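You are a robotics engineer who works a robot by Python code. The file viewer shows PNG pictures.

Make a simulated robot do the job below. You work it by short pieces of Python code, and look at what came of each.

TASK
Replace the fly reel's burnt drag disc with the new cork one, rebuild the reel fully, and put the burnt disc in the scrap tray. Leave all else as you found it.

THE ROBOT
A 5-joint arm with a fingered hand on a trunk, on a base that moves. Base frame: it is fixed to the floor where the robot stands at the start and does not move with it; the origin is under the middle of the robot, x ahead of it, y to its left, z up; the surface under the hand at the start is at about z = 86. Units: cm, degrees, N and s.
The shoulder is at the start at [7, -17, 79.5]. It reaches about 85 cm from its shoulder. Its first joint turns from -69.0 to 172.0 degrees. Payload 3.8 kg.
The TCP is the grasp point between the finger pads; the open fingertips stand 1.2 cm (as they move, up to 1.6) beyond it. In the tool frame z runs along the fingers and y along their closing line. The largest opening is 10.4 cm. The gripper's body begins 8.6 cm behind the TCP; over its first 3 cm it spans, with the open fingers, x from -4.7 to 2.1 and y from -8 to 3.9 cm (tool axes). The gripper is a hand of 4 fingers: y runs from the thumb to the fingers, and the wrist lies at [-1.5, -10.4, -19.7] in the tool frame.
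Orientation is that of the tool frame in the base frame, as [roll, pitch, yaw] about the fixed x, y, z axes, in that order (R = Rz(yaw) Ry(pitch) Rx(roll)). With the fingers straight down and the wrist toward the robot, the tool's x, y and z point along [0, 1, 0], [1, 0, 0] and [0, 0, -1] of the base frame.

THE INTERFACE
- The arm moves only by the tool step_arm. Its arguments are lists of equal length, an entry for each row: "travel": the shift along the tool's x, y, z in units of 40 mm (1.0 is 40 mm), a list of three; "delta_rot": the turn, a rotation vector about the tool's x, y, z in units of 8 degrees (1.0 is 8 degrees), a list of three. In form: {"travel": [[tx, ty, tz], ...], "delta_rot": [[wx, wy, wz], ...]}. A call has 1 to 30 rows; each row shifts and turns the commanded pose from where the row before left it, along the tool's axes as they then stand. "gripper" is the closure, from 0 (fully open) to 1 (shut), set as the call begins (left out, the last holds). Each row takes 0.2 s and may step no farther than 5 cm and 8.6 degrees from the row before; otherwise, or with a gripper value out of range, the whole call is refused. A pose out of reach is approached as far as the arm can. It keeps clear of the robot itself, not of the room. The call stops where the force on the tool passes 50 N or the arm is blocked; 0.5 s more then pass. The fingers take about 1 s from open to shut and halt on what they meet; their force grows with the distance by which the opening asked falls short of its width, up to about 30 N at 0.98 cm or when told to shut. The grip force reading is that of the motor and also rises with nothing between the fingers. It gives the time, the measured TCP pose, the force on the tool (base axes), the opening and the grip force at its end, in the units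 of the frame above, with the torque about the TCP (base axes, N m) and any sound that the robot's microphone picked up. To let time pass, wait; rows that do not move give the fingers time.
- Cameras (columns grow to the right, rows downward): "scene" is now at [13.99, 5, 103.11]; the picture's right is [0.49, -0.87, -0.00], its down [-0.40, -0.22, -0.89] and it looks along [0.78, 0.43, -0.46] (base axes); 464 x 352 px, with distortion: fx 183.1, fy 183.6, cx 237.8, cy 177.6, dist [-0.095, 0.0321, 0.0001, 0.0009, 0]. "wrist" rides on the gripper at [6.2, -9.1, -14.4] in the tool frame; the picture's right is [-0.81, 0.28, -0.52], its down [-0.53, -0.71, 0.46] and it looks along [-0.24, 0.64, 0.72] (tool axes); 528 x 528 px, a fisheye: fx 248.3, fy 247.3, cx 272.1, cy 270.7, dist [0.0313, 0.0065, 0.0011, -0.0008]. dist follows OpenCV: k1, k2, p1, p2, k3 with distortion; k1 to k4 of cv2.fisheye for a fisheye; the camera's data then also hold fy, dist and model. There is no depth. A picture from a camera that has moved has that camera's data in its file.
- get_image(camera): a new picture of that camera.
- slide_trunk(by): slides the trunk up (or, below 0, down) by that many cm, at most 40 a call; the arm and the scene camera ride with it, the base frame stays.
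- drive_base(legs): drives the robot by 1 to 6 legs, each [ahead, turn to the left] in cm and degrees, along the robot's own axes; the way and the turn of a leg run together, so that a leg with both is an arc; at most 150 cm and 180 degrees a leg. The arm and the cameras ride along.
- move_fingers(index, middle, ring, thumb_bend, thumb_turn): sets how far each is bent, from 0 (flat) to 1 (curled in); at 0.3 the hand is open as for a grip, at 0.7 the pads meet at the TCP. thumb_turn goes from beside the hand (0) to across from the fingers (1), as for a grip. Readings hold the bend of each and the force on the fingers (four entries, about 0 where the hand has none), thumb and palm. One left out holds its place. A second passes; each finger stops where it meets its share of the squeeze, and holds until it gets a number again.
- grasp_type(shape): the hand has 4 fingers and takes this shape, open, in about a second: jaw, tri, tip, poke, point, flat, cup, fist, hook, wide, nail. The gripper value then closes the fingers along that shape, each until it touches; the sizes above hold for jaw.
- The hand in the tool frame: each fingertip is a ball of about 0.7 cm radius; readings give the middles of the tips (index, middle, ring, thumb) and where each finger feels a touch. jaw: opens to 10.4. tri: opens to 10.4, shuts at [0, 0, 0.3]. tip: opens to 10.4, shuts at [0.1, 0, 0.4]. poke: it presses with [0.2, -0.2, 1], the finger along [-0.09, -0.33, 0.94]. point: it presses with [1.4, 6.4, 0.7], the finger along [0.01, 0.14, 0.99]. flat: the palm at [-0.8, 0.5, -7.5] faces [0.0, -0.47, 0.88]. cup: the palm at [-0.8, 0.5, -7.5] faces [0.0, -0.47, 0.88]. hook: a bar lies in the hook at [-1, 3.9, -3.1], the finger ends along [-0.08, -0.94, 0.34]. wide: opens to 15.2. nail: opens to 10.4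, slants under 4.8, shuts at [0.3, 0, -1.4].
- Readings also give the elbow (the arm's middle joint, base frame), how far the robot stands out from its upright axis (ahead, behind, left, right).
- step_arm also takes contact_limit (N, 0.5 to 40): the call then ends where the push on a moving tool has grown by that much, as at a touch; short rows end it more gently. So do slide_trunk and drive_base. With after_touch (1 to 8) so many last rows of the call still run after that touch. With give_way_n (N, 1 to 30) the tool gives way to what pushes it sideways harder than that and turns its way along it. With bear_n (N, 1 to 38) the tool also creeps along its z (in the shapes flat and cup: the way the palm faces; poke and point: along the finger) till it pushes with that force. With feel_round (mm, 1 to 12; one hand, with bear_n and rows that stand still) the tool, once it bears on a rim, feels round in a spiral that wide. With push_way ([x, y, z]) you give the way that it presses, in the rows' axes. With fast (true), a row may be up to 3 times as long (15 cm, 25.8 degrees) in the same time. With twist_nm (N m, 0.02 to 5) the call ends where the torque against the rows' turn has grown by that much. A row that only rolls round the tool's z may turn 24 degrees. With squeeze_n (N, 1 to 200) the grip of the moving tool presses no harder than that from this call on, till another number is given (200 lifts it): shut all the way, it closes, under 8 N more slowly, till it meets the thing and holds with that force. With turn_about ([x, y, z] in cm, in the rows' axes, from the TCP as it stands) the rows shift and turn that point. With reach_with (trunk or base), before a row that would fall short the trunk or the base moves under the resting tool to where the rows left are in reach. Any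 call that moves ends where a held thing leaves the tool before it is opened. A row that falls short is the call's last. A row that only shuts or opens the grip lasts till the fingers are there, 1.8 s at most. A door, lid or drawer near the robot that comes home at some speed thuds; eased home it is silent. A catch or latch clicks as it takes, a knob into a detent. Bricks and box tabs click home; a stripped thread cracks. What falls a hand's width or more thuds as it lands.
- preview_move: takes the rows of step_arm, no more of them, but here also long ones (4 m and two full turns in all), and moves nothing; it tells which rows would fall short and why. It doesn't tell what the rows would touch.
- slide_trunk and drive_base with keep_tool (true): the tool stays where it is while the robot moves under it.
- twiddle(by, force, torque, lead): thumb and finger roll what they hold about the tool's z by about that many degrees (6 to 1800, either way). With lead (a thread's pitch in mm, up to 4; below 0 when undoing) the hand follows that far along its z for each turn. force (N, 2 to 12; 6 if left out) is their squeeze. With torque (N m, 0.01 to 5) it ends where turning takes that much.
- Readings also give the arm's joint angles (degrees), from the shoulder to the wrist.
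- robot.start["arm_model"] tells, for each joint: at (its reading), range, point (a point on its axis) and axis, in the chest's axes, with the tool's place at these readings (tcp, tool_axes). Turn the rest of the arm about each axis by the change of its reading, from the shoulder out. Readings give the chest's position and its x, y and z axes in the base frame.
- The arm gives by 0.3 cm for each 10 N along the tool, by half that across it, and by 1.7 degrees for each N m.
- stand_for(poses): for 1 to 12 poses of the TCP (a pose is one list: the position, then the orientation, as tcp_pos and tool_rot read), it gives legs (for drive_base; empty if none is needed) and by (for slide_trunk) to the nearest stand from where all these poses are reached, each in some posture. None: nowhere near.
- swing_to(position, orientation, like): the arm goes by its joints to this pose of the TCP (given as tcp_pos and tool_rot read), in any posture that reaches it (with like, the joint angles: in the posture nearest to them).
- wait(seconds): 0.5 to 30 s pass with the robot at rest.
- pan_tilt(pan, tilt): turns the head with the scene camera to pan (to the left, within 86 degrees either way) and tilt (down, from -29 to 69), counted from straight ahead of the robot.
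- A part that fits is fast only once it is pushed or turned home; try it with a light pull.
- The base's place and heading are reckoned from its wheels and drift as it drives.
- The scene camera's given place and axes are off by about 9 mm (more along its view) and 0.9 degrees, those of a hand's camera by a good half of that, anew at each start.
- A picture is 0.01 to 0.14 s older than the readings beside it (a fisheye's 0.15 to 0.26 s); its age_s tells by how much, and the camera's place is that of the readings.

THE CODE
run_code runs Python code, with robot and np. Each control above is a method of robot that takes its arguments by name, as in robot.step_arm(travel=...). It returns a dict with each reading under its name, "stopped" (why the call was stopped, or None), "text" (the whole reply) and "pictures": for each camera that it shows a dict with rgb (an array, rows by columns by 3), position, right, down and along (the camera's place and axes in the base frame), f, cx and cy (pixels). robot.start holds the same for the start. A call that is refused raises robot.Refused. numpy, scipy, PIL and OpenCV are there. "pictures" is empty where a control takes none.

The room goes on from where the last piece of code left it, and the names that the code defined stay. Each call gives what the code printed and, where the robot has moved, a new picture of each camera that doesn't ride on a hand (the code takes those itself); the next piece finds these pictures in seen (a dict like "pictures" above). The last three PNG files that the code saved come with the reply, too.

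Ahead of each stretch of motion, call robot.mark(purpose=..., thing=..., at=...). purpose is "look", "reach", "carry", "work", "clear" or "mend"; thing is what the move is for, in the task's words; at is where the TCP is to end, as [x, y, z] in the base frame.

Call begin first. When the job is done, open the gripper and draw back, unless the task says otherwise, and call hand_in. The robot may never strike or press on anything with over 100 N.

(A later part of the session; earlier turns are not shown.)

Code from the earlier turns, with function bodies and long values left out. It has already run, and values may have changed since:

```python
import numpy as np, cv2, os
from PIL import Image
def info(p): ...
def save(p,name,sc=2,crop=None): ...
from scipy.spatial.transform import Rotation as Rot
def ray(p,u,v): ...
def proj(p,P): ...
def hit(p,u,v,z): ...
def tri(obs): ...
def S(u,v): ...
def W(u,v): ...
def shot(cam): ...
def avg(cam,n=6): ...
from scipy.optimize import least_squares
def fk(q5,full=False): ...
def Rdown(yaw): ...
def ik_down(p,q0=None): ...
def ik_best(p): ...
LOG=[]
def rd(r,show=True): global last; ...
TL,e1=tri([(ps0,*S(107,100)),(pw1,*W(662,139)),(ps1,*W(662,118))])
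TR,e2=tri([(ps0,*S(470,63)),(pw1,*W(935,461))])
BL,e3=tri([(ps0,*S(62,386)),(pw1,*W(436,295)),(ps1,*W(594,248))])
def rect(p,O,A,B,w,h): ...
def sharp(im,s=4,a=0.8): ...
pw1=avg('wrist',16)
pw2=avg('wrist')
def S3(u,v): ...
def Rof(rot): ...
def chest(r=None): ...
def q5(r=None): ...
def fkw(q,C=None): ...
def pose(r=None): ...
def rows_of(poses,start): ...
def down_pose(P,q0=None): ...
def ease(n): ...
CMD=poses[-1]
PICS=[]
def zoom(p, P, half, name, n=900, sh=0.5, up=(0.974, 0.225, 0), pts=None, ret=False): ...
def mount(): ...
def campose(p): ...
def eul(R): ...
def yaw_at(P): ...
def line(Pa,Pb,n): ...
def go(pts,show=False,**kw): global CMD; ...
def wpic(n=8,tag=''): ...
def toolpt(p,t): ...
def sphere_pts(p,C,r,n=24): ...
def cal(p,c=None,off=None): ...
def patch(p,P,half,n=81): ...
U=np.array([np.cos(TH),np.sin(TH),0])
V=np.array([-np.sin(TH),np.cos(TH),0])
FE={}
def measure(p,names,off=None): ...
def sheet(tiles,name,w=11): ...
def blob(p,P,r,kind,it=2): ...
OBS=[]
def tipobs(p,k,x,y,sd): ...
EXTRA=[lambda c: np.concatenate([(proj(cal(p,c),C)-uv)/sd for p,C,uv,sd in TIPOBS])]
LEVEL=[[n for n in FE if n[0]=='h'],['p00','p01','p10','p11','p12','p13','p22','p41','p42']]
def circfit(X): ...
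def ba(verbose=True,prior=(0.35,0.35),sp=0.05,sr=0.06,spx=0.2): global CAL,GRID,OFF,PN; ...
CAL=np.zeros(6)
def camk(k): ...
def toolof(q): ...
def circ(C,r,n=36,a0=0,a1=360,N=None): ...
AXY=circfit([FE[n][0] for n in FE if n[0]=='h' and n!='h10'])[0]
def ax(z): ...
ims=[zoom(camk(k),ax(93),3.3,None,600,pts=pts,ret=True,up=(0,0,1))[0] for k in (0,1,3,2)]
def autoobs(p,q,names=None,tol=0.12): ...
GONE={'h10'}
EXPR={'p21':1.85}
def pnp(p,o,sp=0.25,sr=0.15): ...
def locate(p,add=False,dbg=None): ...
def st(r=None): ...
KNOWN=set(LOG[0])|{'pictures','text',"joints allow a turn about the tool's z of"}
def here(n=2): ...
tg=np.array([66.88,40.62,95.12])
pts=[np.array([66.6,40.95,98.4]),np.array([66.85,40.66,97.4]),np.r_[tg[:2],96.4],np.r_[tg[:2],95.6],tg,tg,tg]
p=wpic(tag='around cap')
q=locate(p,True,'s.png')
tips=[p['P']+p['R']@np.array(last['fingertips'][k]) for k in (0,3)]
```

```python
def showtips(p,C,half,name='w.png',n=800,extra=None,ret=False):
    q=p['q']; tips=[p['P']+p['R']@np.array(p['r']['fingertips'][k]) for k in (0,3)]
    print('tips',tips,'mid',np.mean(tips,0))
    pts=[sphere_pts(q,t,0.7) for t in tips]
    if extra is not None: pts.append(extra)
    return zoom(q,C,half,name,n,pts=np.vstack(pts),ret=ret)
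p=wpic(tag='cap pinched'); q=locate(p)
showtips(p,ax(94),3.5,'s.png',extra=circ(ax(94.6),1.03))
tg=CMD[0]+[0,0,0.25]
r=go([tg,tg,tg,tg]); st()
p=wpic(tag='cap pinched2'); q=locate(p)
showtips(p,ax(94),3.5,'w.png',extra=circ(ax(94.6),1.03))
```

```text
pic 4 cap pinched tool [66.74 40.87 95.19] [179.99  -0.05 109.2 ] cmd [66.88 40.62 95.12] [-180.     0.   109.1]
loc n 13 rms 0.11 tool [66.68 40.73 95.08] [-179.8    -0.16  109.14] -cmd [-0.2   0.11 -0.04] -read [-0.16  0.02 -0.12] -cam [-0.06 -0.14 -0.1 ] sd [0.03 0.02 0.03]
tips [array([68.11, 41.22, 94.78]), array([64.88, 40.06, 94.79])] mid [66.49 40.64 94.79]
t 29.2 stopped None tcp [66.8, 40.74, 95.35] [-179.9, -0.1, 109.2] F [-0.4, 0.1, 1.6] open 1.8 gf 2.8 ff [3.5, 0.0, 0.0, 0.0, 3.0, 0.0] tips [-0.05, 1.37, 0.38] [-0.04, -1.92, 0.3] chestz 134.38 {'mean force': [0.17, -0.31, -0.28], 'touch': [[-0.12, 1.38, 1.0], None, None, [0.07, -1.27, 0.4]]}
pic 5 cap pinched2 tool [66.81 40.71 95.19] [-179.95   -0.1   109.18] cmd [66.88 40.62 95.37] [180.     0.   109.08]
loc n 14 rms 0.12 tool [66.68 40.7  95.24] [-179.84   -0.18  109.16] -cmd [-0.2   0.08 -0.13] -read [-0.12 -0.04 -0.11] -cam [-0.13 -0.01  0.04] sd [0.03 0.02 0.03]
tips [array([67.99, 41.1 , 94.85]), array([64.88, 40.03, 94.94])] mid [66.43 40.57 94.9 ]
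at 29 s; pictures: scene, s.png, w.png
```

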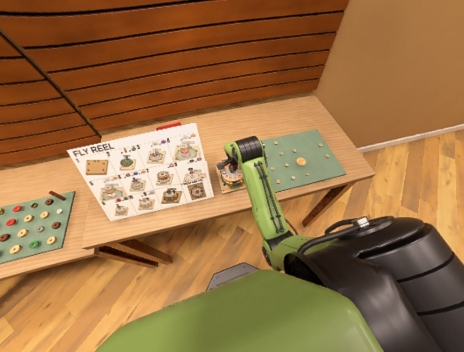

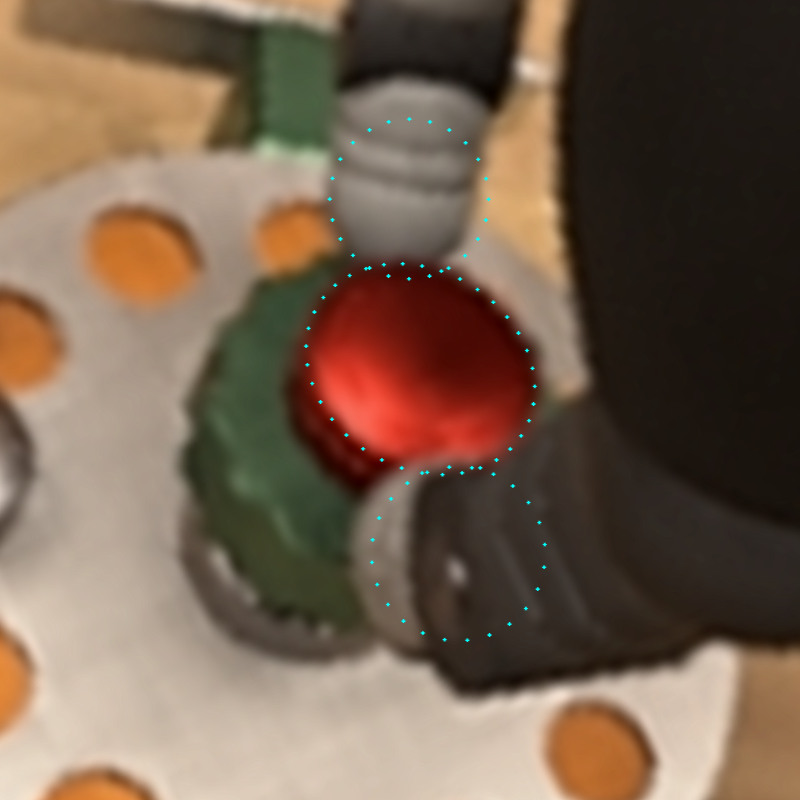

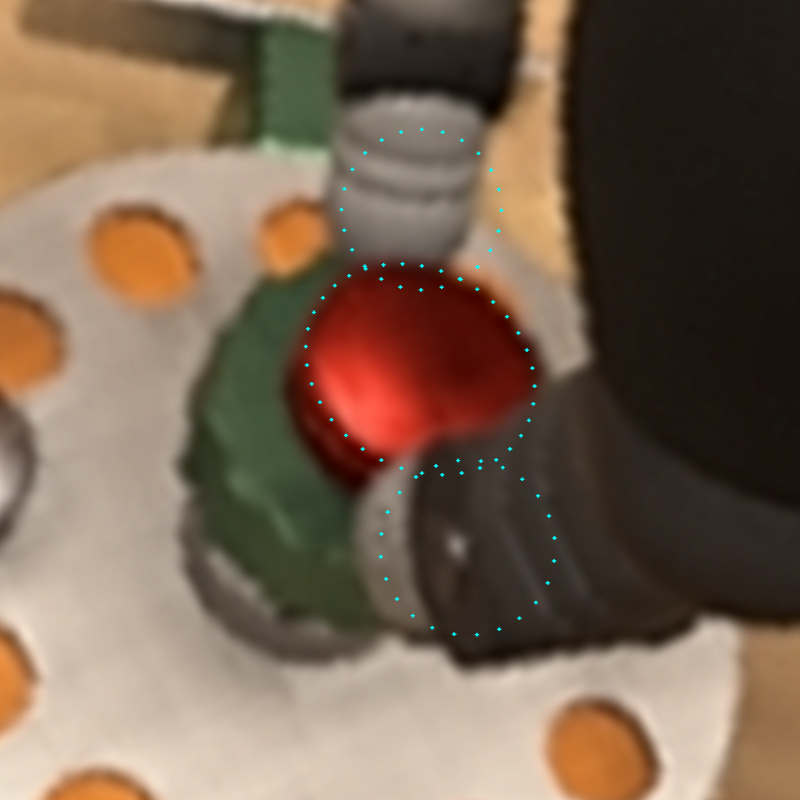

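```python
P0=CMD[0].copy()
r=go([P0+[0,0,d] for d in (0.1,0.2,0.35,0.5,0.7,0.7,0.7)],contact_limit=5); st()
p=wpic(tag='cap pulled'); q=locate(p)
showtips(p,ax(94.3),3.5,'w.png',extra=circ(ax(94.6),1.03))
```

```text
t 31.1 stopped None tcp [66.8, 40.72, 96.07] [-179.9, -0.1, 109.1] F [0.5, -0.2, 1.0] open 1.26 gf 4.3 ff [0.5, 0.0, 0.0, 0.0, 0.4, 0.0] tips [0.13, 0.72, 0.23] [0.09, -1.05, 0.19] chestz 134.38 {'mean force': [-0.11, 0.23, 0.53], 'touch': [[0.17, 0.68, 1.03], None, None, [0.15, -1.03, 0.9]]}
pic 6 cap pulled tool [66.78 40.92 96.01] [-180.     -0.11  109.14] cmd [66.88 40.62 96.07] [180.     0.   109.05]
loc n 15 rms 0.13 tool [66.71 40.7  95.98] [-179.81   -0.1   109.1 ] -cmd [-0.17  0.08 -0.09] -read [-0.09 -0.02 -0.09] -cam [-0.07 -0.22 -0.03] sd [0.03 0.02 0.03]
tips [array([67.35, 41.06, 95.75]), array([65.69, 40.44, 95.8 ])] mid [66.52 40.75 95.77]
at 31 s; pictures: scene, w.png
```

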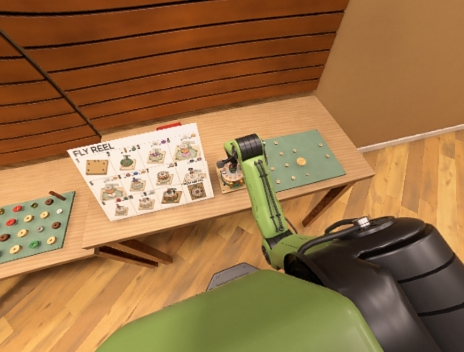

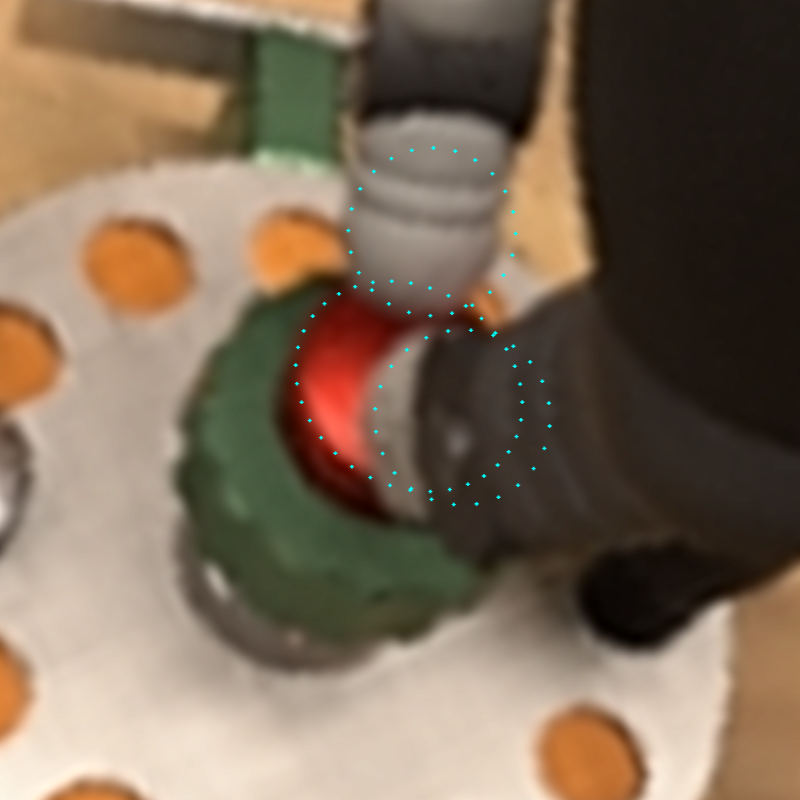

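```python
t_,Rm_=mount(); print('mount corr in tool',Rm_@CAL[:3],'mount',t_)
ZM=(Rm_@CAL[:3])[2]-0.33
EXTRA.append(lambda c: ((Rm_@c[:3])[2]-ZM)/0.05)
for k in (4,5,6): OBS.append((PICS[k],None,PICS[k]['o']))
STALE={0:0.4}
import inspect
def ba(verbose=True,prior=(0.35,0.35),sp=0.1,sr=0.1,spx=0.2):
    global CAL,OFF,PN,GRID
    cnt={}
    for _,_,o in OBS:
        for n in o: cnt[n]=cnt.get(n,0)+1
    names=sorted(n for n in cnt if cnt[n]>1); ix={n:i for i,n in enumerate(names)}
    nO=len(OBS)
    x0=np.r_[CAL,np.zeros(6),np.zeros(6*nO),np.concatenate([FE[n][0] for n in names])]
    gn=[n for n in names if n[0]=='p']; A=[]
    for n in gn:
        c,r_=int(n[1]),int(n[2]); A+= [[1,0,r_,c],[0,1,-c,r_]]
    A=np.array(A,float); Ai=np.linalg.pinv(A)
    # camera pose prior: mean of the picture's pose and of the tcp reading
    t0,Rm0=mount(); base=[]
    for p,g,o in OBS:
        b={k:v for k,v in p.items() if k not in('rgb',)}
        if 'r' in p:
            P,R=pose(p['r']); Rc_=Rot.from_matrix([np.c_[p['right'],p['down'],p['along']],R@Rm0]).mean().as_matrix()
            P2,R2=campose(p); Rt=Rc_@Rm0.T
            b['position']=(P+P2)/2+Rt@t0; b['right'],b['down'],b['along']=Rc_.T
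        base.append(b)
    cache={}
    def one(k,c,off,X):
        p,g,o=OBS[k]; ns=[n for n in o if n in ix]; Xs=X[[ix[n] for n in ns]]
        key=(k,c.tobytes(),None if off is None else off.tobytes(),Xs.tobytes())
        if cache.get(k,(None,))[0]==key: return cache[k][1]
        e=proj(cal(base[k],c,off),Xs)-np.array([o[n] for n in ns]); cache[k]=(key,e); return e
    def res(x,det=False):
        X=x[12+6*nO:].reshape(-1,3); r=[];d=[]
        for k,(p,g,o) in enumerate(OBS):
            pn=x[12+6*k:18+6*k]
            e=one(k,x[:6]+pn,None if g is None else x[6+3*g:9+3*g],X); d.append(e)
            e=e.ravel()/spx; r.append(np.sign(e)*np.sqrt(2*4*(np.sqrt(1+e*e/4)-1)))
            r.append(pn/np.r_[[STALE.get(k,sp)]*3,[STALE.get(k,sr)]*3])
        r.append(x[:3]/prior[0]); r.append(x[3:6]/prior[1]); r.append(x[6:12]/2)
        for L in LEVEL:
            z=X[[ix[n] for n in L if n in ix],2]; r.append((z-z.mean())/0.02)
        b=X[[ix[n] for n in gn],:2].ravel(); r.append((b-A@(Ai@b))/0.02)
        key=x[:6].tobytes()
        if cache.get('e',(None,))[0]!=key: cache['e']=(key,[np.atleast_1d(f(x[:6])) for f in EXTRA])
        r+=cache['e'][1]
        return d if det else np.concatenate(r)
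    s=least_squares(res,x0,max_nfev=15)
    cov=np.linalg.inv(s.jac.T@s.jac); sd=np.sqrt(np.diag(cov))
    CAL=s.x[:6].copy(); OFF=s.x[6:12]; PN=s.x[12:12+6*nO].reshape(-1,6)
    X=s.x[12+6*nO:].reshape(-1,3)
    GRID=Ai@X[[ix[n] for n in gn],:2].ravel()
    for n in names: FE[n][0]=X[ix[n]].copy()
    for k,(p,g,o) in enumerate(OBS):
        q=cal(base[k],CAL+PN[k],None if g is None else OFF[3*g:3*g+3]); q['rgb']=p['rgb']; p['q']=q; p['P'],p['R']=toolof(q)
    if verbose:
        with np.printoptions(precision=3):
            print('CAL',CAL,'tool',Rm0@CAL[:3],'sd',sd[:6],'cost',s.cost)
            print('rms',[round(float(np.sqrt((e**2).mean())),2) for e in res(s.x,True)])
            print('extra',np.concatenate([np.atleast_1d(f(CAL)) for f in EXTRA]),'grid',GRID,np.hypot(*GRID[2:]),np.degrees(np.arctan2(GRID[3],GRID[2])),'pegz',FE['p00'][0][2])
            print('holes',circfit([FE[n][0] for n in names if n[0]=='h']))
            if verbose>1:
                for p,g,o in OBS:
                    if 'cmd' in p: print(p['tag'],p['P'],'-cmd',p['P']-p['cmd'][0],eul(p['R']@p['cmd'][1].T))
ba(2)
```

```text
mount corr in tool [-0.16  0.16 -0.01] mount [  6.34  -9.15 -14.34]
CAL [ 0.227 -0.136 -0.182 -0.221  0.417  0.035] tool [-0.067  0.042 -0.311] sd [0.064 0.067 0.075 0.141 0.149 0.194] cost 23.801719667016894
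rms [0.07, 0.06, 0.08, 0.09, 0.07, 0.05, 0.06, 0.07, 0.08]
extra [-0.445  1.268  0.265 -1.219 -0.091  0.064  0.571] grid [62.796 22.134  6.647  1.5  ] 6.813720604105569 12.719272132761402 pegz 87.60009743552531
holes (array([66.495, 40.812]), np.float64(3.6034225072807278), np.float64(91.17699830322744))
over cap again [66.13  41.45  99.003] -cmd [-0.17   0.15   0.003] [0.155 0.156 0.073]
around cap [66.801 40.755 95.035] -cmd [-0.079  0.135 -0.085] [0.03  0.214 0.078]
cap pinched [66.782 40.777 95.165] -cmd [-0.098  0.157  0.045] [0.079 0.113 0.071]
cap pinched2 [66.786 40.744 95.287] -cmd [-0.094  0.124 -0.083] [0.088 0.099 0.104]
cap pulled [66.81  40.769 96.035] -cmd [-0.07   0.149 -0.035] [0.026 0.09  0.082]
at 31 s; pictures: none, as the robot has not moved
```

```python
AXY=circfit([FE[n][0] for n in FE if n[0]=='h' and n!='h10'])[0]
def gval(w): return float(np.clip(1-w/10.4,0,1))
robot.mark(purpose='mend',thing='fly reel (grip the red cap anew)',at=[66.8,40.7,95.45])
tg=np.array([66.80,40.68,95.47])
r=go([CMD[0]+[0,0,0.05]]*2+[np.r_[tg[:2],95.8],tg],gripper=gval(3.3)); st()
r=go(here(4),gripper=1.0,squeeze_n=14); st()
robot.mark(purpose='work',thing='fly reel (pull the red cap lightly)',at=[66.8,40.7,95.8])
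r=go([CMD[0]+[0,0,0.2]]*4); st()
p=wpic(tag='cap pull 2'); q=locate(p)
showtips(p,ax(94.7),3.5,'w.png',extra=circ(ax(94.98),1.03))
```

```text
t 33.1 stopped None tcp [66.74, 40.7, 95.48] [-179.9, -0.1, 109.2] F [-0.8, -0.6, 0.1] open 3.13 gf 0.0 ff [0.0, 0.0, 0.0, 0.0, 0.0, 0.0] tips [0.16, 2.42, 0.34] [-0.03, -2.53, 0.34] chestz 134.38 {}
t 35.2 stopped None tcp [66.67, 40.89, 95.86] [179.7, -0.2, 109.2] F [0.3, -0.1, 8.0] open 1.31 gf 13.2 ff [9.7, 0.1, 0.0, 0.1, 14.0, 0.1] tips [0.13, 0.8, 0.25] [-0.03, -1.02, 0.08] chestz 134.34 {'mean force': [0.52, 0.44, 4.22], 'touch': [[0.08, 0.63, 0.9], None, None, [-0.17, -1.1, 0.72]]}
t 36.2 stopped None tcp [66.78, 40.67, 95.91] [179.8, -0.1, 109.1] F [0.7, -0.9, 6.4] open 1.12 gf 14.2 ff [10.6, 0.1, 0.1, 0.1, 13.9, 0.1] tips [0.25, 0.78, 0.38] [-0.03, -1.02, 0.08] chestz 134.33 {'mean force': [0.81, -1.3, 6.46], 'touch': [[0.11, 0.8, 0.92], None, None, [-0.14, -1.06, 0.91]]}
pic 7 cap pull 2 tool [66.79 40.75 95.95] [179.77  -0.11 109.05] cmd [66.8  40.68 95.67] [180.     0.   109.26]
loc n 14 rms 0.09 tool [66.76 40.75 95.86] [179.86  -0.08 109.11] -cmd [-0.04  0.07  0.19] -read [-0.02  0.08 -0.05] -cam [-0.03 -0.   -0.09] sd [0.03 0.02 0.03]
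tips [array([67.41, 41.24, 95.48]), array([65.8 , 40.38, 95.78])] mid [66.61 40.81 95.63]
at 36 s; pictures: scene, w.png
```

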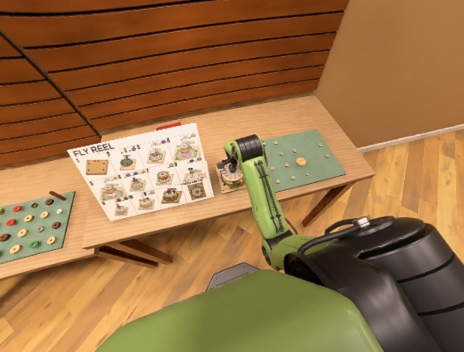

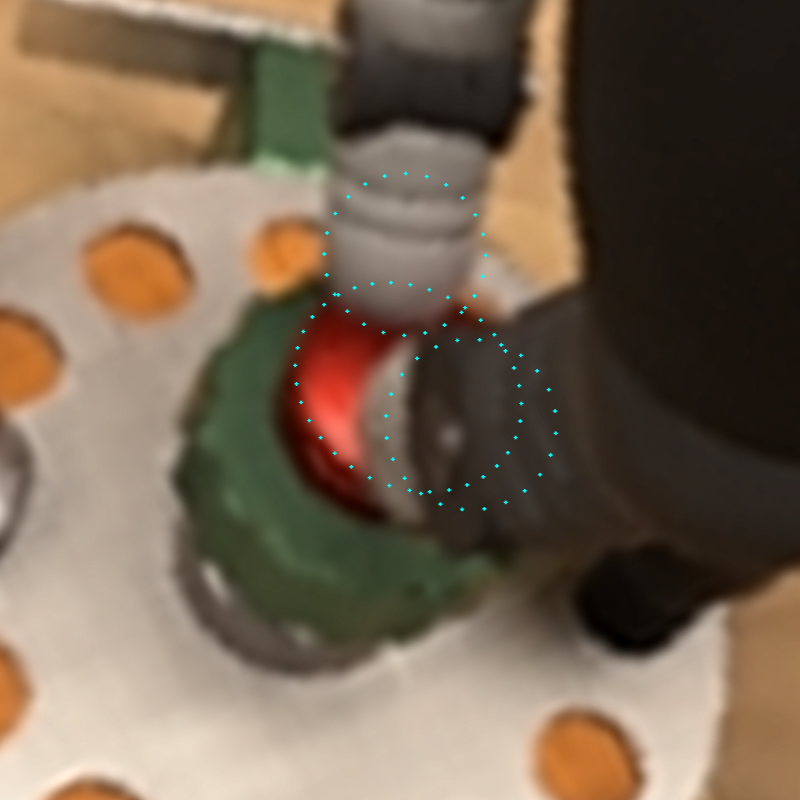

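```python
for l in LOG[-9:]: print(l['time'],l['bend'],l['opening'],l['gripper_force'],l['finger forces'],l['fingertips'][0],l['fingertips'][3],l.get('touch'),l['contact_force'])
ims=[zoom(PICS[k]['q'],PICS[k]['P']+[0,0,0.5],4.5,None,600,ret=True,up=(0,0,1))[0] for k in (3,5,6,7)]
ims=[np.clip(255*(im/255.)**0.6,0,255).astype(np.uint8) for im in ims]
Image.fromarray(np.vstack([np.hstack(ims[:2]),np.hstack(ims[2:])])).save('w.png')
```

```text
24.5 [0.55, 0.93, 0.95, 0.55, 1.0] 3.98 0.0 [0.1, 0.0, 0.0, 0.1, 0.0, 0.1] [0.04, 2.59, 0.38] [0.04, -2.77, 0.36] None [0.1, 0.3, -0.2]
25.0 [0.55, 0.93, 0.95, 0.55, 1.0] 3.96 0.0 [0.0, 0.0, 0.0, 0.0, 0.1, 0.0] [-0.02, 2.66, 0.34] [0.04, -2.77, 0.36] None [0.2, 0.5, 0.5]
26.4 [0.55, 0.93, 0.95, 0.55, 1.0] 3.96 0.0 [0.0, 0.1, 0.0, 0.0, 0.0, 0.1] [-0.02, 2.66, 0.34] [0.04, -2.77, 0.36] None [-0.2, -0.5, 0.2]
27.9 [0.64, 0.96, 0.98, 0.6, 1.0] 2.33 5.3 [2.7, 0.0, 0.0, 0.1, 2.5, 0.0] [0.0, 1.51, 0.3] [-0.04, -1.92, 0.3] [[-0.09, 1.33, 0.89], None, None, [0.1, -1.62, 0.72]] [0.1, 0.5, 2.9]
29.2 [0.63, 0.98, 1.0, 0.61, 1.0] 1.8 2.8 [3.5, 0.0, 0.0, 0.0, 3.0, 0.0] [-0.05, 1.37, 0.38] [-0.04, -1.92, 0.3] [[-0.12, 1.38, 1.0], None, None, [0.07, -1.27, 0.4]] [-0.4, 0.1, 1.6]
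31.1 [0.7, 0.98, 1.0, 0.65, 1.0] 1.26 4.3 [0.5, 0.0, 0.0, 0.0, 0.4, 0.0] [0.13, 0.72, 0.23] [0.09, -1.05, 0.19] [[0.17, 0.68, 1.03], None, None, [0.15, -1.03, 0.9]] [0.5, -0.2, 1.0]
33.1 [0.57, 0.93, 0.95, 0.58, 1.0] 3.13 0.0 [0.0, 0.0, 0.0, 0.0, 0.0, 0.0] [0.16, 2.42, 0.34] [-0.03, -2.53, 0.34] None [-0.8, -0.6, 0.1]
35.2 [0.7, 1.0, 1.0, 0.65, 1.0] 1.31 13.2 [9.7, 0.1, 0.0, 0.1, 14.0, 0.1] [0.13, 0.8, 0.25] [-0.03, -1.02, 0.08] [[0.08, 0.63, 0.9], None, None, [-0.17, -1.1, 0.72]] [0.3, -0.1, 8.0]
36.2 [0.7, 1.0, 1.0, 0.66, 1.0] 1.12 14.2 [10.6, 0.1, 0.1, 0.1, 13.9, 0.1] [0.25, 0.78, 0.38] [-0.03, -1.02, 0.08] [[0.11, 0.8, 0.92], None, None, [-0.14, -1.06, 0.91]] [0.7, -0.9, 6.4]
at 36 s; pictures: w.png
```

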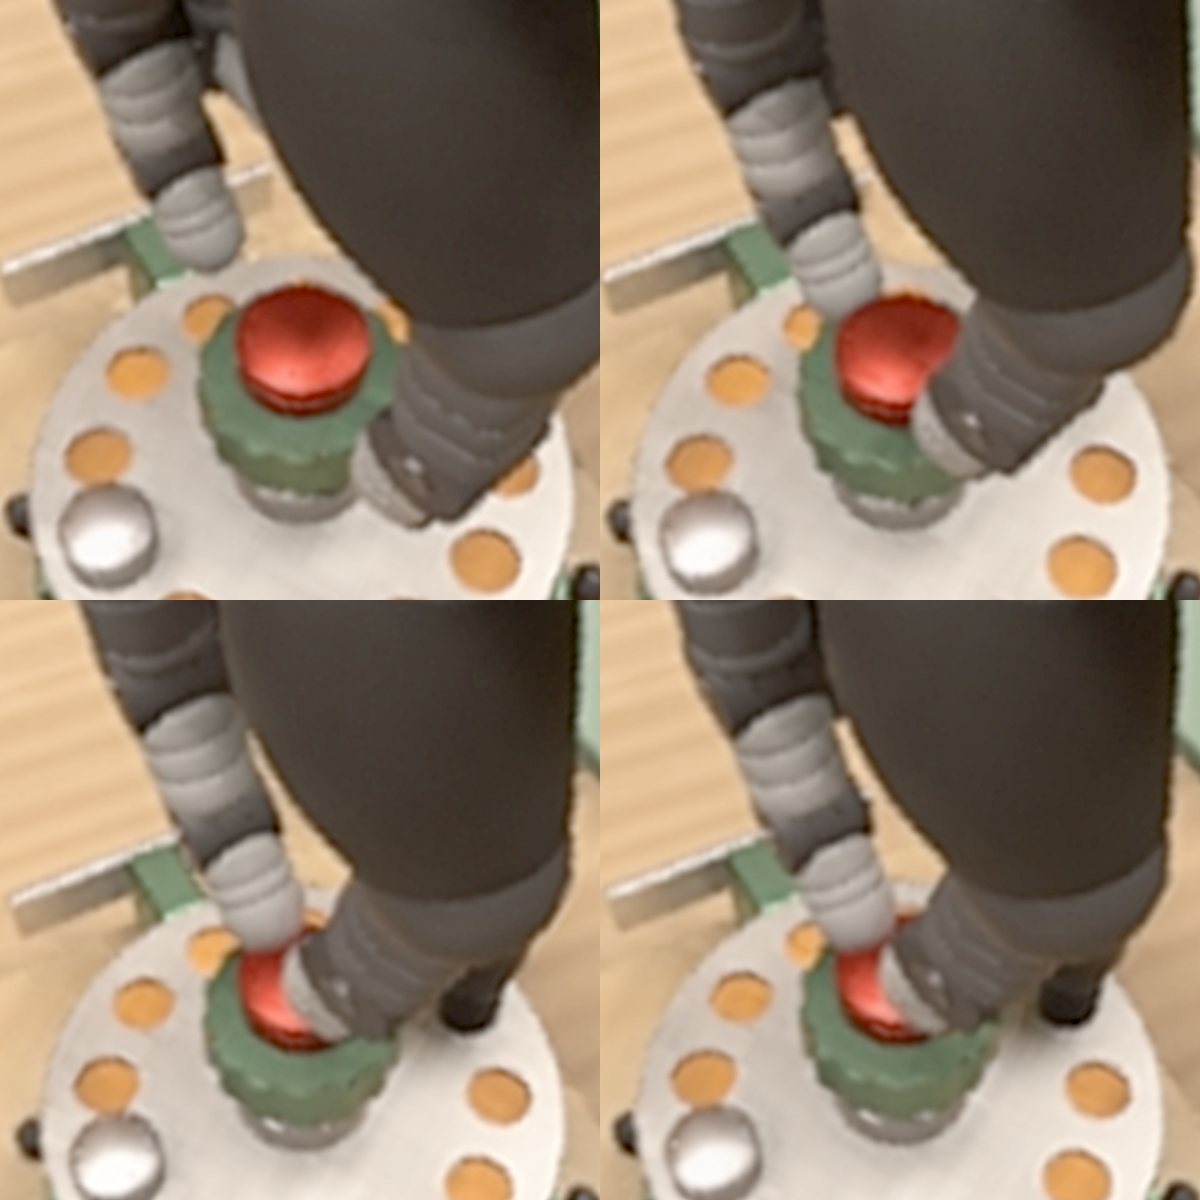

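```python
robot.mark(purpose='mend',thing='fly reel (grip the red cap with the nails)',at=[66.8,40.7,95.8])
r=rd(robot.grasp_type(shape='nail'),False); st(); print(r['bend'])
r=go(here(3),gripper=gval(3.1)); st(); print(r['bend'])
p=wpic(tag='nail open'); q=locate(p)
im=showtips(p,p['P'],4.5,None,n=900,extra=circ(ax(94.98),1.03),ret=True)[0]
Image.fromarray(np.clip(255*(im/255.)**0.7,0,255).astype(np.uint8)).save('w.png')
```

```text
t 37.1 stopped None tcp [66.76, 40.75, 95.78] [-180.0, -0.1, 109.3] F [0.0, -0.3, -0.3] open 9.16 gf 0.0 ff [0.0, 0.0, 0.1, 0.0, 0.0, 0.0] tips [0.04, 5.47, 0.5] [0.02, -5.62, 0.14] chestz 134.38 {}
[0.34, 0.94, 0.96, 0.34, 0.98]
t 38.2 stopped None tcp [66.77, 40.73, 95.8] [179.9, -0.1, 109.3] F [0.4, 1.3, -0.3] open 4.05 gf 0.0 ff [0.0, 0.0, 0.1, 0.0, 0.0, 0.0] tips [0.15, 2.59, -1.42] [0.12, -2.57, -1.51] chestz 134.39 {'mean force': [0.06, -0.3, 0.23]}
[0.66, 0.93, 0.95, 0.42, 1.0]
pic 8 nail open tool [66.68 40.85 95.59] [179.98  -0.16 109.32] cmd [66.8  40.68 95.67] [180.     0.   109.12]
loc n 12 rms 0.09 tool [66.66 40.75 95.65] [-179.91   -0.16  109.18] -cmd [-0.14  0.07 -0.02] -read [-0.11  0.02 -0.15] -cam [-0.02 -0.1   0.06] sd [0.03 0.02 0.04]
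tips [array([69.06, 41.74, 97.07]), array([64.2 , 40.01, 97.17])] mid [66.63 40.88 97.12]
at 38 s; pictures: scene, w.png
```

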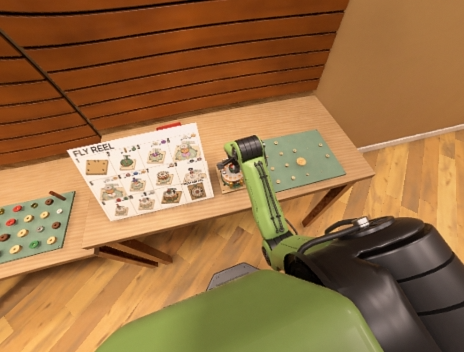

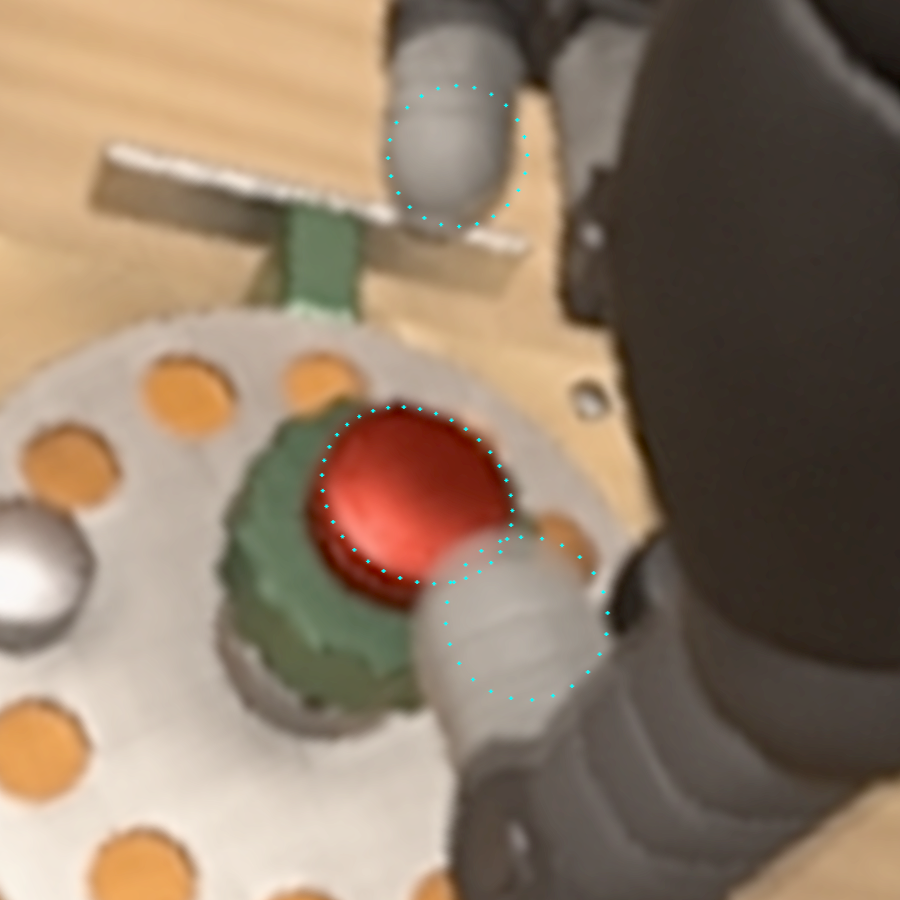

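```python
DOFF=np.array([-0.11,0.09,-0.05])
def cmd_for(Pmap,tp=(0,0,0),doff=None):
    # commanded TCP so that tool point tp is at map point Pmap
    Pmap=np.array(Pmap,float); P=Pmap.copy()
    for _ in range(2):
        R=Rdown(yaw_at(P)); P=Pmap-R@np.array(tp,float)-(DOFF if doff is None else doff)
    return P
tg=cmd_for(ax(94.27),(0.2,0,-0.73)); print(tg)
robot.mark(purpose='reach',thing='fly reel (red cap)',at=tg.tolist())
r=go([np.r_[tg[:2],95.4],np.r_[tg[:2],95.0],np.r_[tg[:2],94.6]]+[np.r_[tg[:2],z] for z in (94.3,94.1,93.95,93.85,93.75,93.67,93.6,93.53,93.46)],gripper=0.78,contact_limit=2); st(); print(r['text'])
p=wpic(tag='nail at cap'); q=locate(p)
def bright(im,g=0.7): return np.clip(255*(im/255.)**g,0,255).astype(np.uint8)
im=showtips(p,ax(94.7),3.5,None,n=900,extra=circ(ax(94.98),1.03),ret=True)[0]
Image.fromarray(bright(im)).save('w.png')
```

```text
[66.67 40.53 93.59]
t 41.6 stopped stopped in row 12: the force on the tool changed by as much as was asked; the commanded pose now lies on the row's line, as far along as the tool got tcp [66.63, 40.58, 93.6] [179.9, 0.0, 109.2] F [-0.6, 0.6, 0.4] open 2.32 gf 0.1 ff [0.6, 0.1, 0.0, 0.0, 0.0, 0.0] tips [0.2, 1.95, -1.37] [0.21, -2.02, -1.53] chestz 134.38 {'touch': [[0.62, 1.41, -0.62], None, None, None], 'stopped in row 12': "the force on the tool changed by as much as was asked; the commanded pose now lies on the row's line, as far along as the tool got"}
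time: 41.6
tcp_pos: [66.63, 40.58, 93.6]
tool_rot: [179.9, 0.0, 109.2]
contact_force: [-0.6, 0.6, 0.4]
torque: [0.04, 0.01, -0.01]
opening: 2.32
gripper_force: 0.1
shape: nail
bend: [0.72, 0.93, 0.95, 0.5, 1.0]
finger forces: [0.6, 0.1, 0.0, 0.0, 0.0, 0.0]
fingertips: [[0.2, 1.95, -1.37], [-0.9, -0.33, -4.73], [-2.53, -0.69, -5.58], [0.21, -2.02, -1.53]]
touch: [[0.62, 1.41, -0.62], -, -, -]
joint angles: [9.5, 0.1, 0.0, 111.0, 0.0, -83.5, 0.2]
elbow: [32.85, 27.27, 101.29]
joints allow a turn about the tool's z of: [0.0, 0.0]
trunk travel left (down, up): [-79.7, 14.3]
robot x, y, heading: [12.19, 38.02, 19.3]
stands out: [58.0, 27.2, 30.9, 30.9]
chest position: [12.43, 38.13, 134.38]
chest axes: [[0.9441, 0.3296, 0.0001], [-0.3296, 0.9441, 0.0001], [0.0, -0.0001, 1.0]]
head pan, tilt: [-20.1, 57.9]
stopped in row 12: the force on the tool changed by as much as was asked; the commanded pose now lies on the row's line, as far along as the tool got
pic 9 nail at cap tool [66.52 40.54 93.59] [-179.98   -0.05  109.16] cmd [66.67 40.53 93.46] [180.     0.   108.94]
loc n 10 rms 0.07 tool [66.63 40.64 93.54] [-179.89   -0.07  109.12] -cmd [-0.04  0.11  0.08] -read [ 0.    0.06 -0.06] -cam [ 0.11  0.1  -0.04] sd [0.03 0.02 0.03]
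tips [array([68.41, 41.47, 94.91]), array([64.66, 40.18, 95.07])] mid [66.53 40.82 94.99]
at 42 s; pictures: scene, w.png
```

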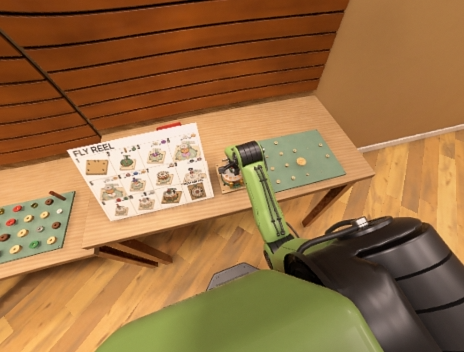

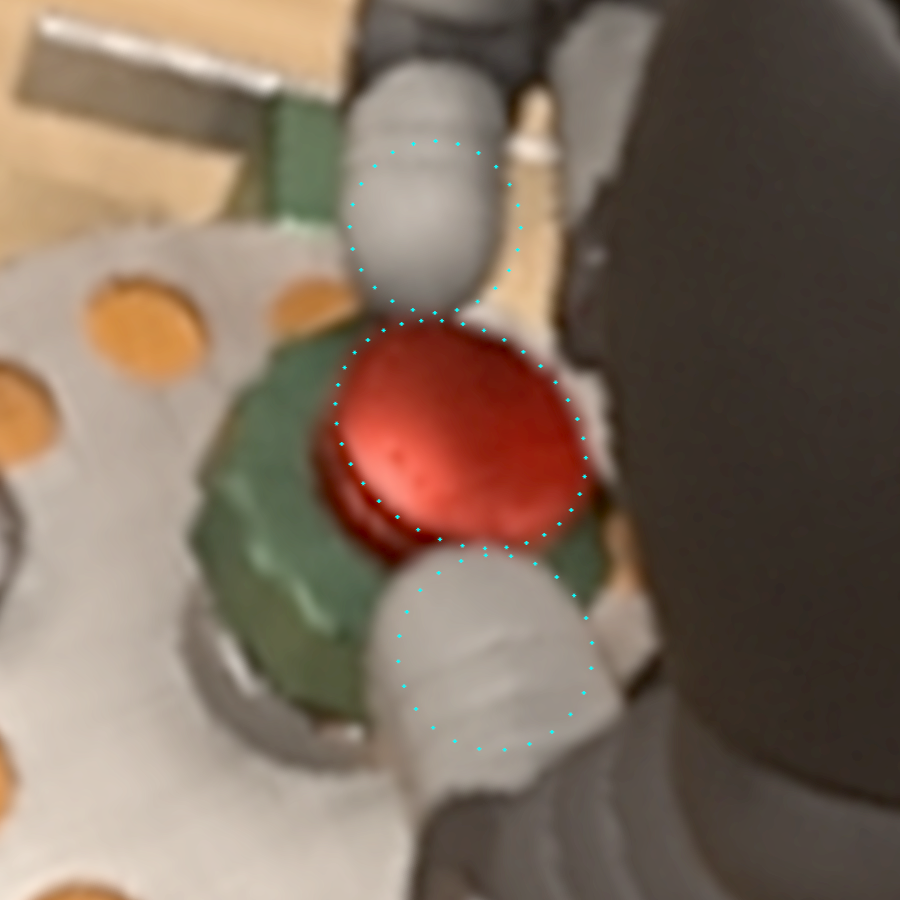

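```python
def setz(z):
    global CMD
    P=CMD[0].copy(); P[2]=z; CMD=(P,Rdown(yaw_at(P)))
KNOWN|={f'stopped in row {i}' for i in range(31)}
setz(93.56)
robot.mark(purpose='work',thing='fly reel (pinch and lift off the red cap)',at=[66.67,40.53,94.1])
r=go(here(2),gripper=1.0,squeeze_n=5); st()
P0=CMD[0].copy()
r=go([P0+[0,0,d] for d in (0.1,0.2,0.3,0.4,0.4,0.4,0.4)],contact_limit=5); st()
p=wpic(tag='cap pull 3'); q=locate(p)
im=showtips(p,ax(94.7),3.5,None,n=900,extra=circ(ax(94.98),1.03),ret=True)[0]
Image.fromarray(bright(im)).save('w.png')
```

```text
t 42.9 stopped None tcp [66.63, 40.53, 93.64] [179.9, 0.0, 109.2] F [0.6, -0.6, 1.6] open 1.67 gf 5.1 ff [5.9, 0.0, 0.0, 0.1, 3.9, 0.0] tips [0.22, 1.57, -1.29] [0.28, -1.73, -1.47] chestz 134.39 {'mean force': [1.27, 0.25, 1.52], 'touch': [[0.09, 1.09, -0.89], None, None, [0.16, -1.17, -1.19]]}
t 44.4 stopped None tcp [66.59, 40.45, 93.87] [-180.0, 0.0, 109.2] F [-0.1, 0.6, -2.6] open 1.55 gf 5.0 ff [3.9, 0.1, 0.0, 0.1, 3.9, 0.1] tips [0.25, 1.47, -1.27] [0.28, -1.73, -1.47] chestz 134.39 {'mean force': [-0.02, 0.31, -2.85], 'touch': [[0.12, 0.99, -0.83], None, None, [0.17, -1.11, -1.02]]}
pic 10 cap pull 3 tool [66.72 40.6  93.73] [-179.9    -0.07  109.1 ] cmd [66.67 40.53 93.96] [180.     0.   108.95]
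loc n 11 rms 0.12 tool [66.67 40.58 93.84] [-179.72   -0.07  108.9 ] -cmd [ 0.    0.04 -0.12] -read [ 0.08  0.13 -0.03] -cam [-0.04 -0.02  0.11] sd [0.03 0.02 0.03]
tips [array([67.99, 41.29, 95.1 ]), array([64.95, 40.28, 95.31])] mid [66.47 40.79 95.21]
at 44 s; pictures: scene, w.png
```

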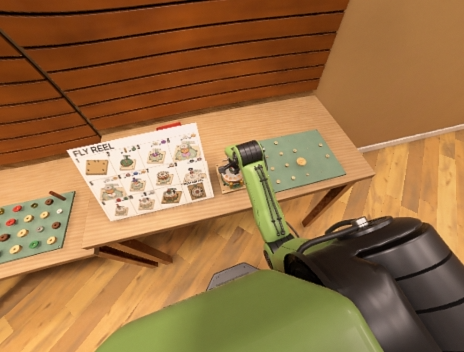

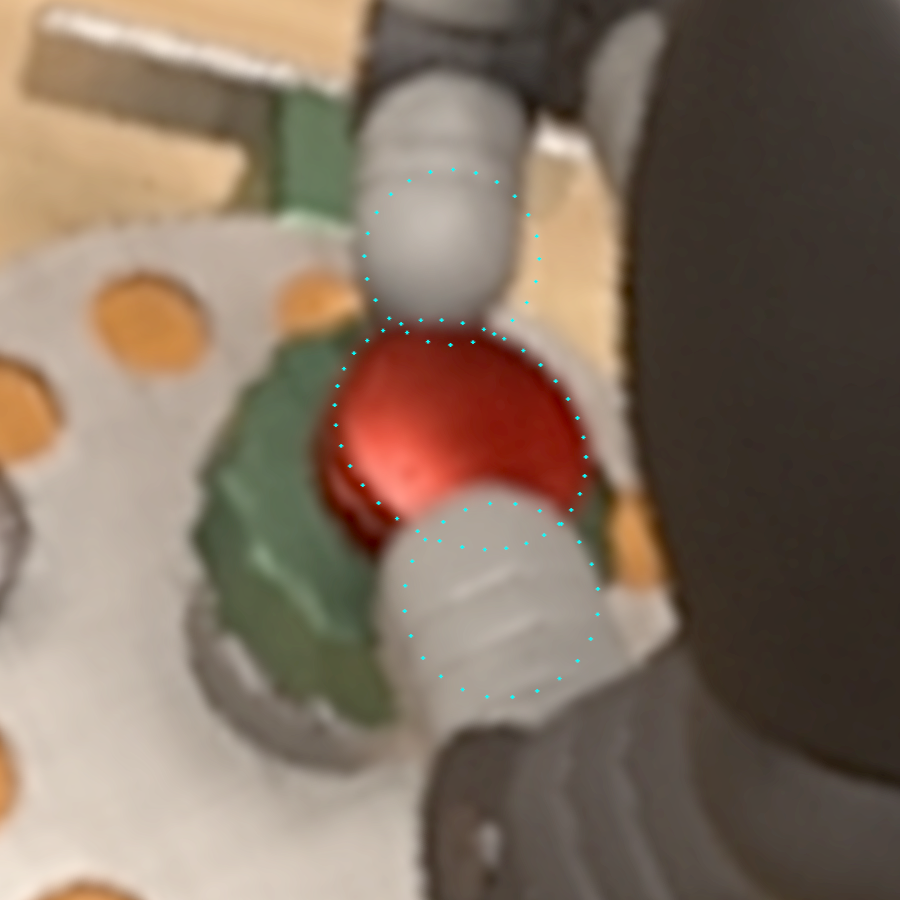

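```python
A_=TR-TL; B_=BL-TL
def panel(p,a0,a1,b0,b1,n=600): return sharp(rect(p,TL+a0*A_+b0*B_,(a1-a0)*A_,(b1-b0)*B_,n,int(n*1.15)),9,1.0)
ims=[panel(pw1,0,0.3,0.66,1.0),panel(pw2,0,0.34,0.62,1.05)]
Image.fromarray(np.hstack(ims)).save('w.png')
save(PICS[2],'s.png',5,(0,0,250,330))
```

```text
at 44 s; pictures: w.png, s.png
```

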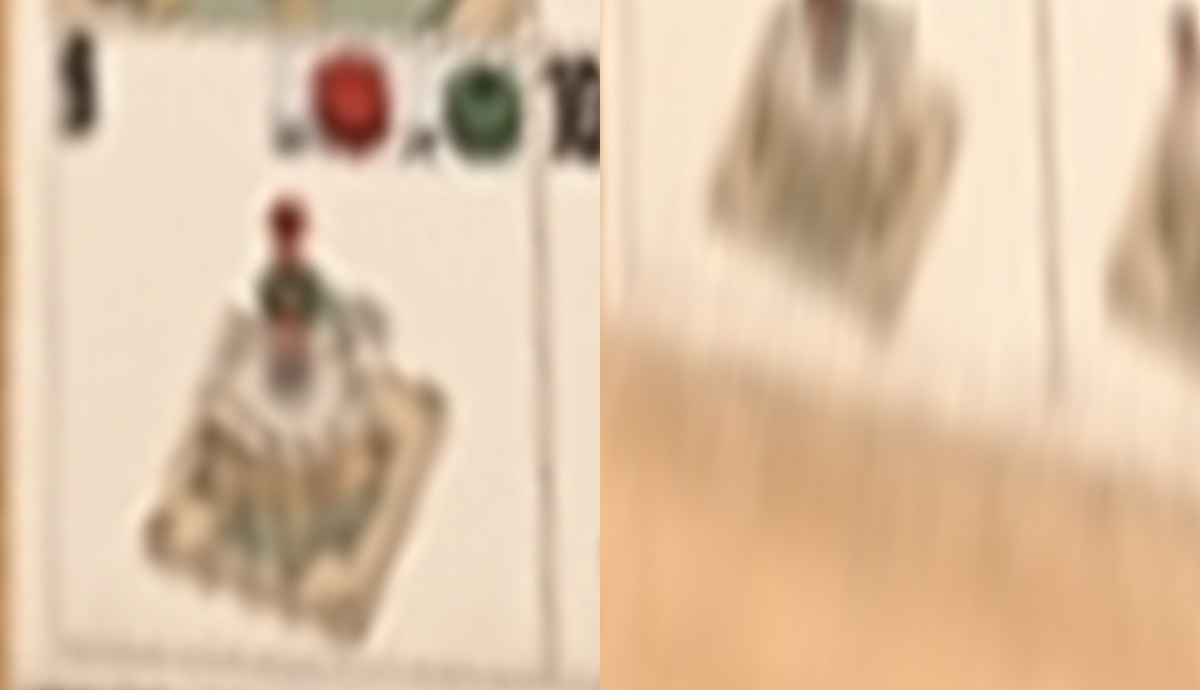

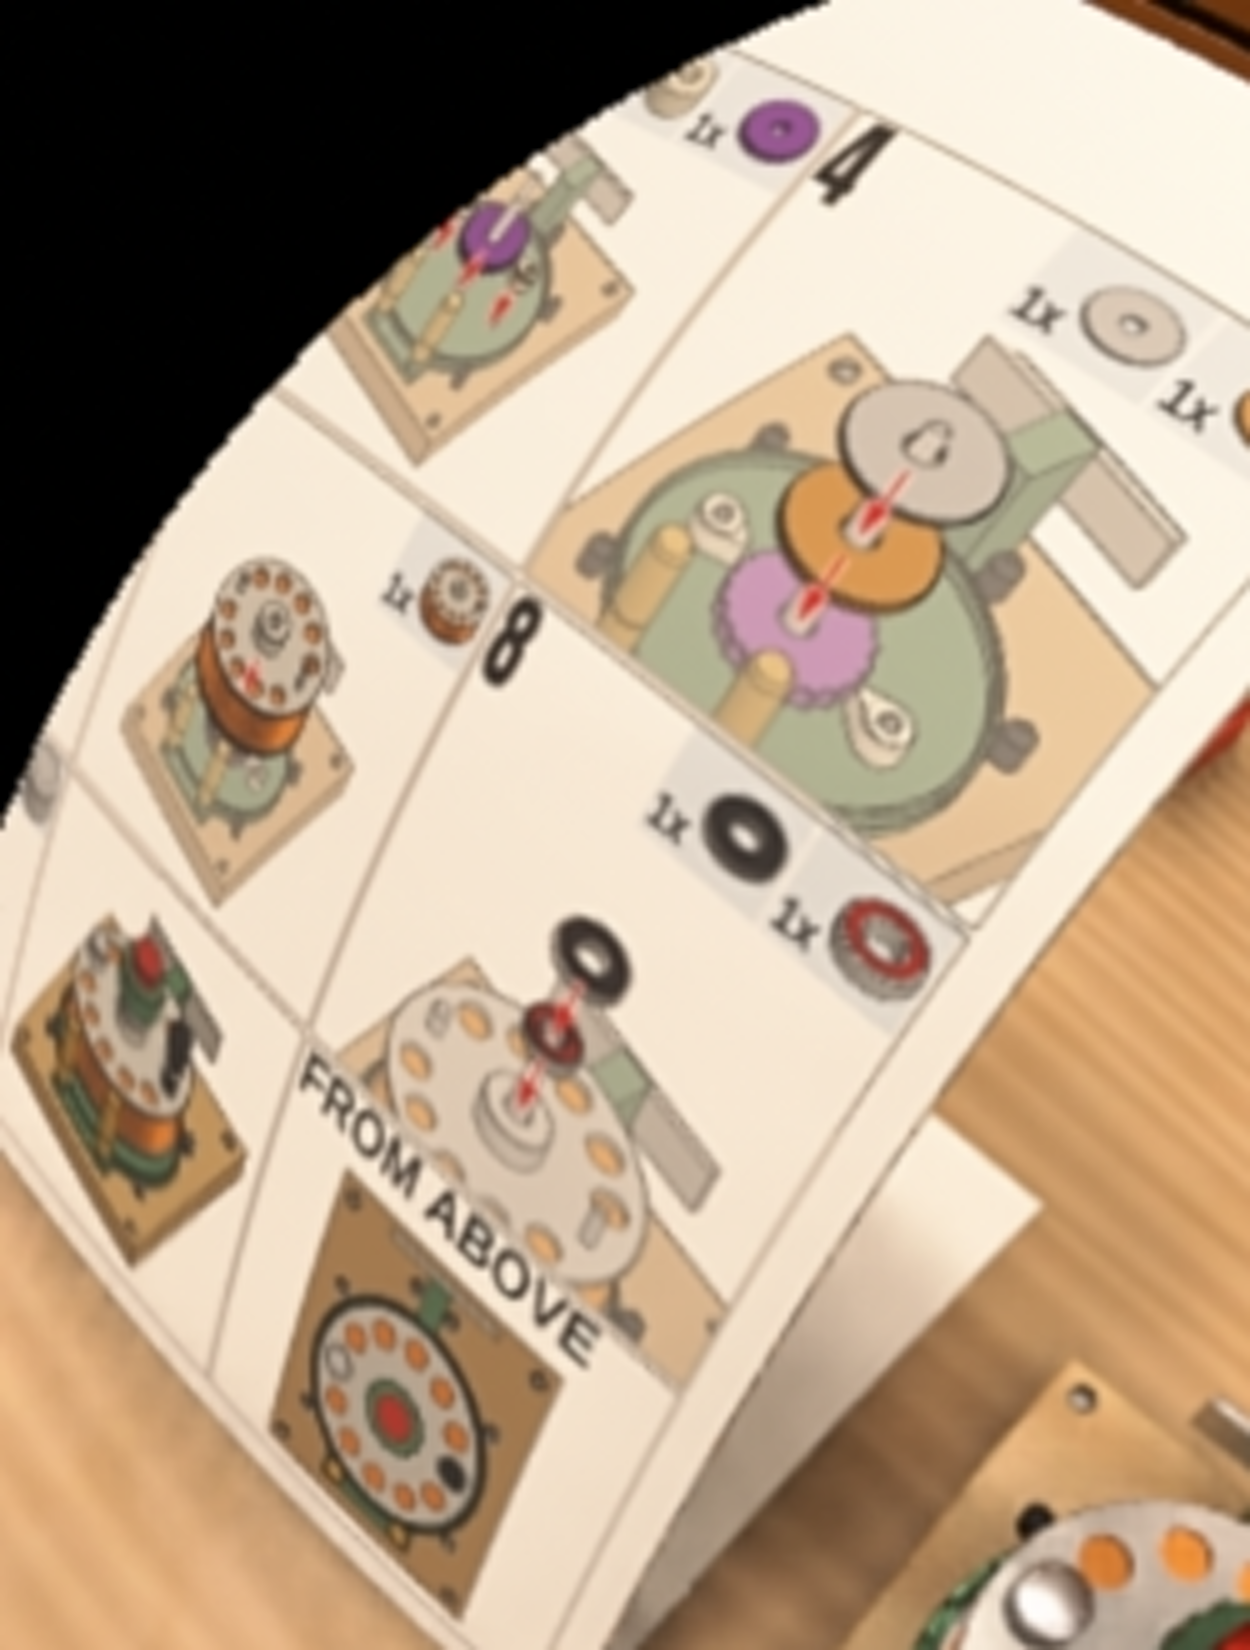

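```python
robot.mark(purpose='work',thing='fly reel (pull off the red cap)',at=[66.67,40.53,94.6])
r=go(here(2),gripper=1.0,squeeze_n=10); st()
for i in range(4):
    r=go([CMD[0]+[0,0,0.15]]*3); st()
    if r['mean force'][2]>-1.2 or r['mean force'][2]<-9: break
p=wpic(tag='cap pull 4'); q=locate(p)
im=showtips(p,ax(94.7),3.5,None,n=900,extra=circ(ax(94.98),1.03),ret=True)[0]
Image.fromarray(bright(im)).save('w.png')
```

```text
t 45.0 stopped None tcp [66.6, 40.44, 93.87] [179.9, 0.0, 109.2] F [0.7, -0.1, -2.9] open 1.53 gf 9.9 ff [8.4, 0.0, 0.0, 0.0, 8.0, 0.0] tips [0.25, 1.47, -1.27] [0.28, -1.73, -1.47] chestz 134.39 {'touch': [[0.07, 1.02, -0.81], None, None, [0.19, -1.07, -0.9]]}
t 45.9 stopped None tcp [66.56, 40.54, 93.92] [-180.0, 0.0, 109.2] F [0.0, -0.4, -3.3] open 1.44 gf 9.8 ff [7.6, 0.1, 0.1, 0.1, 7.4, 0.1] tips [0.25, 1.47, -1.27] [0.28, -1.79, -1.37] chestz 134.41 {'mean force': [-0.13, 0.18, -3.78], 'touch': [[0.13, 1.04, -0.8], None, None, [0.17, -1.06, -0.85]]}
t 46.6 stopped None tcp [66.56, 40.5, 94.16] [-180.0, 0.0, 109.2] F [0.3, 0.4, -3.2] open 1.44 gf 10.4 ff [7.7, 0.0, 0.1, 0.1, 7.5, 0.1] tips [0.25, 1.47, -1.27] [0.28, -1.79, -1.37] chestz 134.41 {'mean force': [-0.12, -0.23, -3.66], 'touch': [[0.13, 1.04, -0.83], None, None, [0.32, -1.12, -0.88]]}
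t 47.4 stopped None tcp [66.57, 40.49, 94.39] [179.9, 0.0, 109.2] F [-0.5, -0.7, -4.4] open 1.44 gf 10.0 ff [7.7, 0.1, 0.0, 0.0, 7.5, 0.0] tips [0.25, 1.47, -1.27] [0.28, -1.79, -1.37] chestz 134.41 {'mean force': [0.1, -0.13, -3.83], 'touch': [[0.07, 1.01, -0.82], None, None, [0.21, -1.17, -0.79]]}
t 48.5 stopped None tcp [66.63, 40.59, 94.64] [179.9, 0.0, 109.2] F [0.4, -0.7, -4.0] open 1.44 gf 9.4 ff [7.6, 0.0, 0.0, 0.0, 7.4, 0.0] tips [0.25, 1.47, -1.27] [0.28, -1.79, -1.37] chestz 134.41 {'mean force': [-0.16, 0.31, -3.91], 'touch': [[0.11, 1.03, -0.83], None, None, [0.23, -1.05, -0.9]]}
pic 11 cap pull 4 tool [66.69 40.54 94.56] [179.97   0.12 109.15] cmd [66.67 40.53 94.56] [180.     0.   108.93]
loc n 12 rms 0.35 tool [66.53 40.62 94.22] [-179.9     0.59  109.14] -cmd [-0.14  0.08 -0.34] -read [-0.1   0.03 -0.42] -cam [-0.16  0.08 -0.34] sd [0.03 0.02 0.04]
tips [array([67.83, 41.35, 95.49]), array([64.74, 40.31, 95.59])] mid [66.29 40.83 95.54]
at 49 s; pictures: scene, w.png
```

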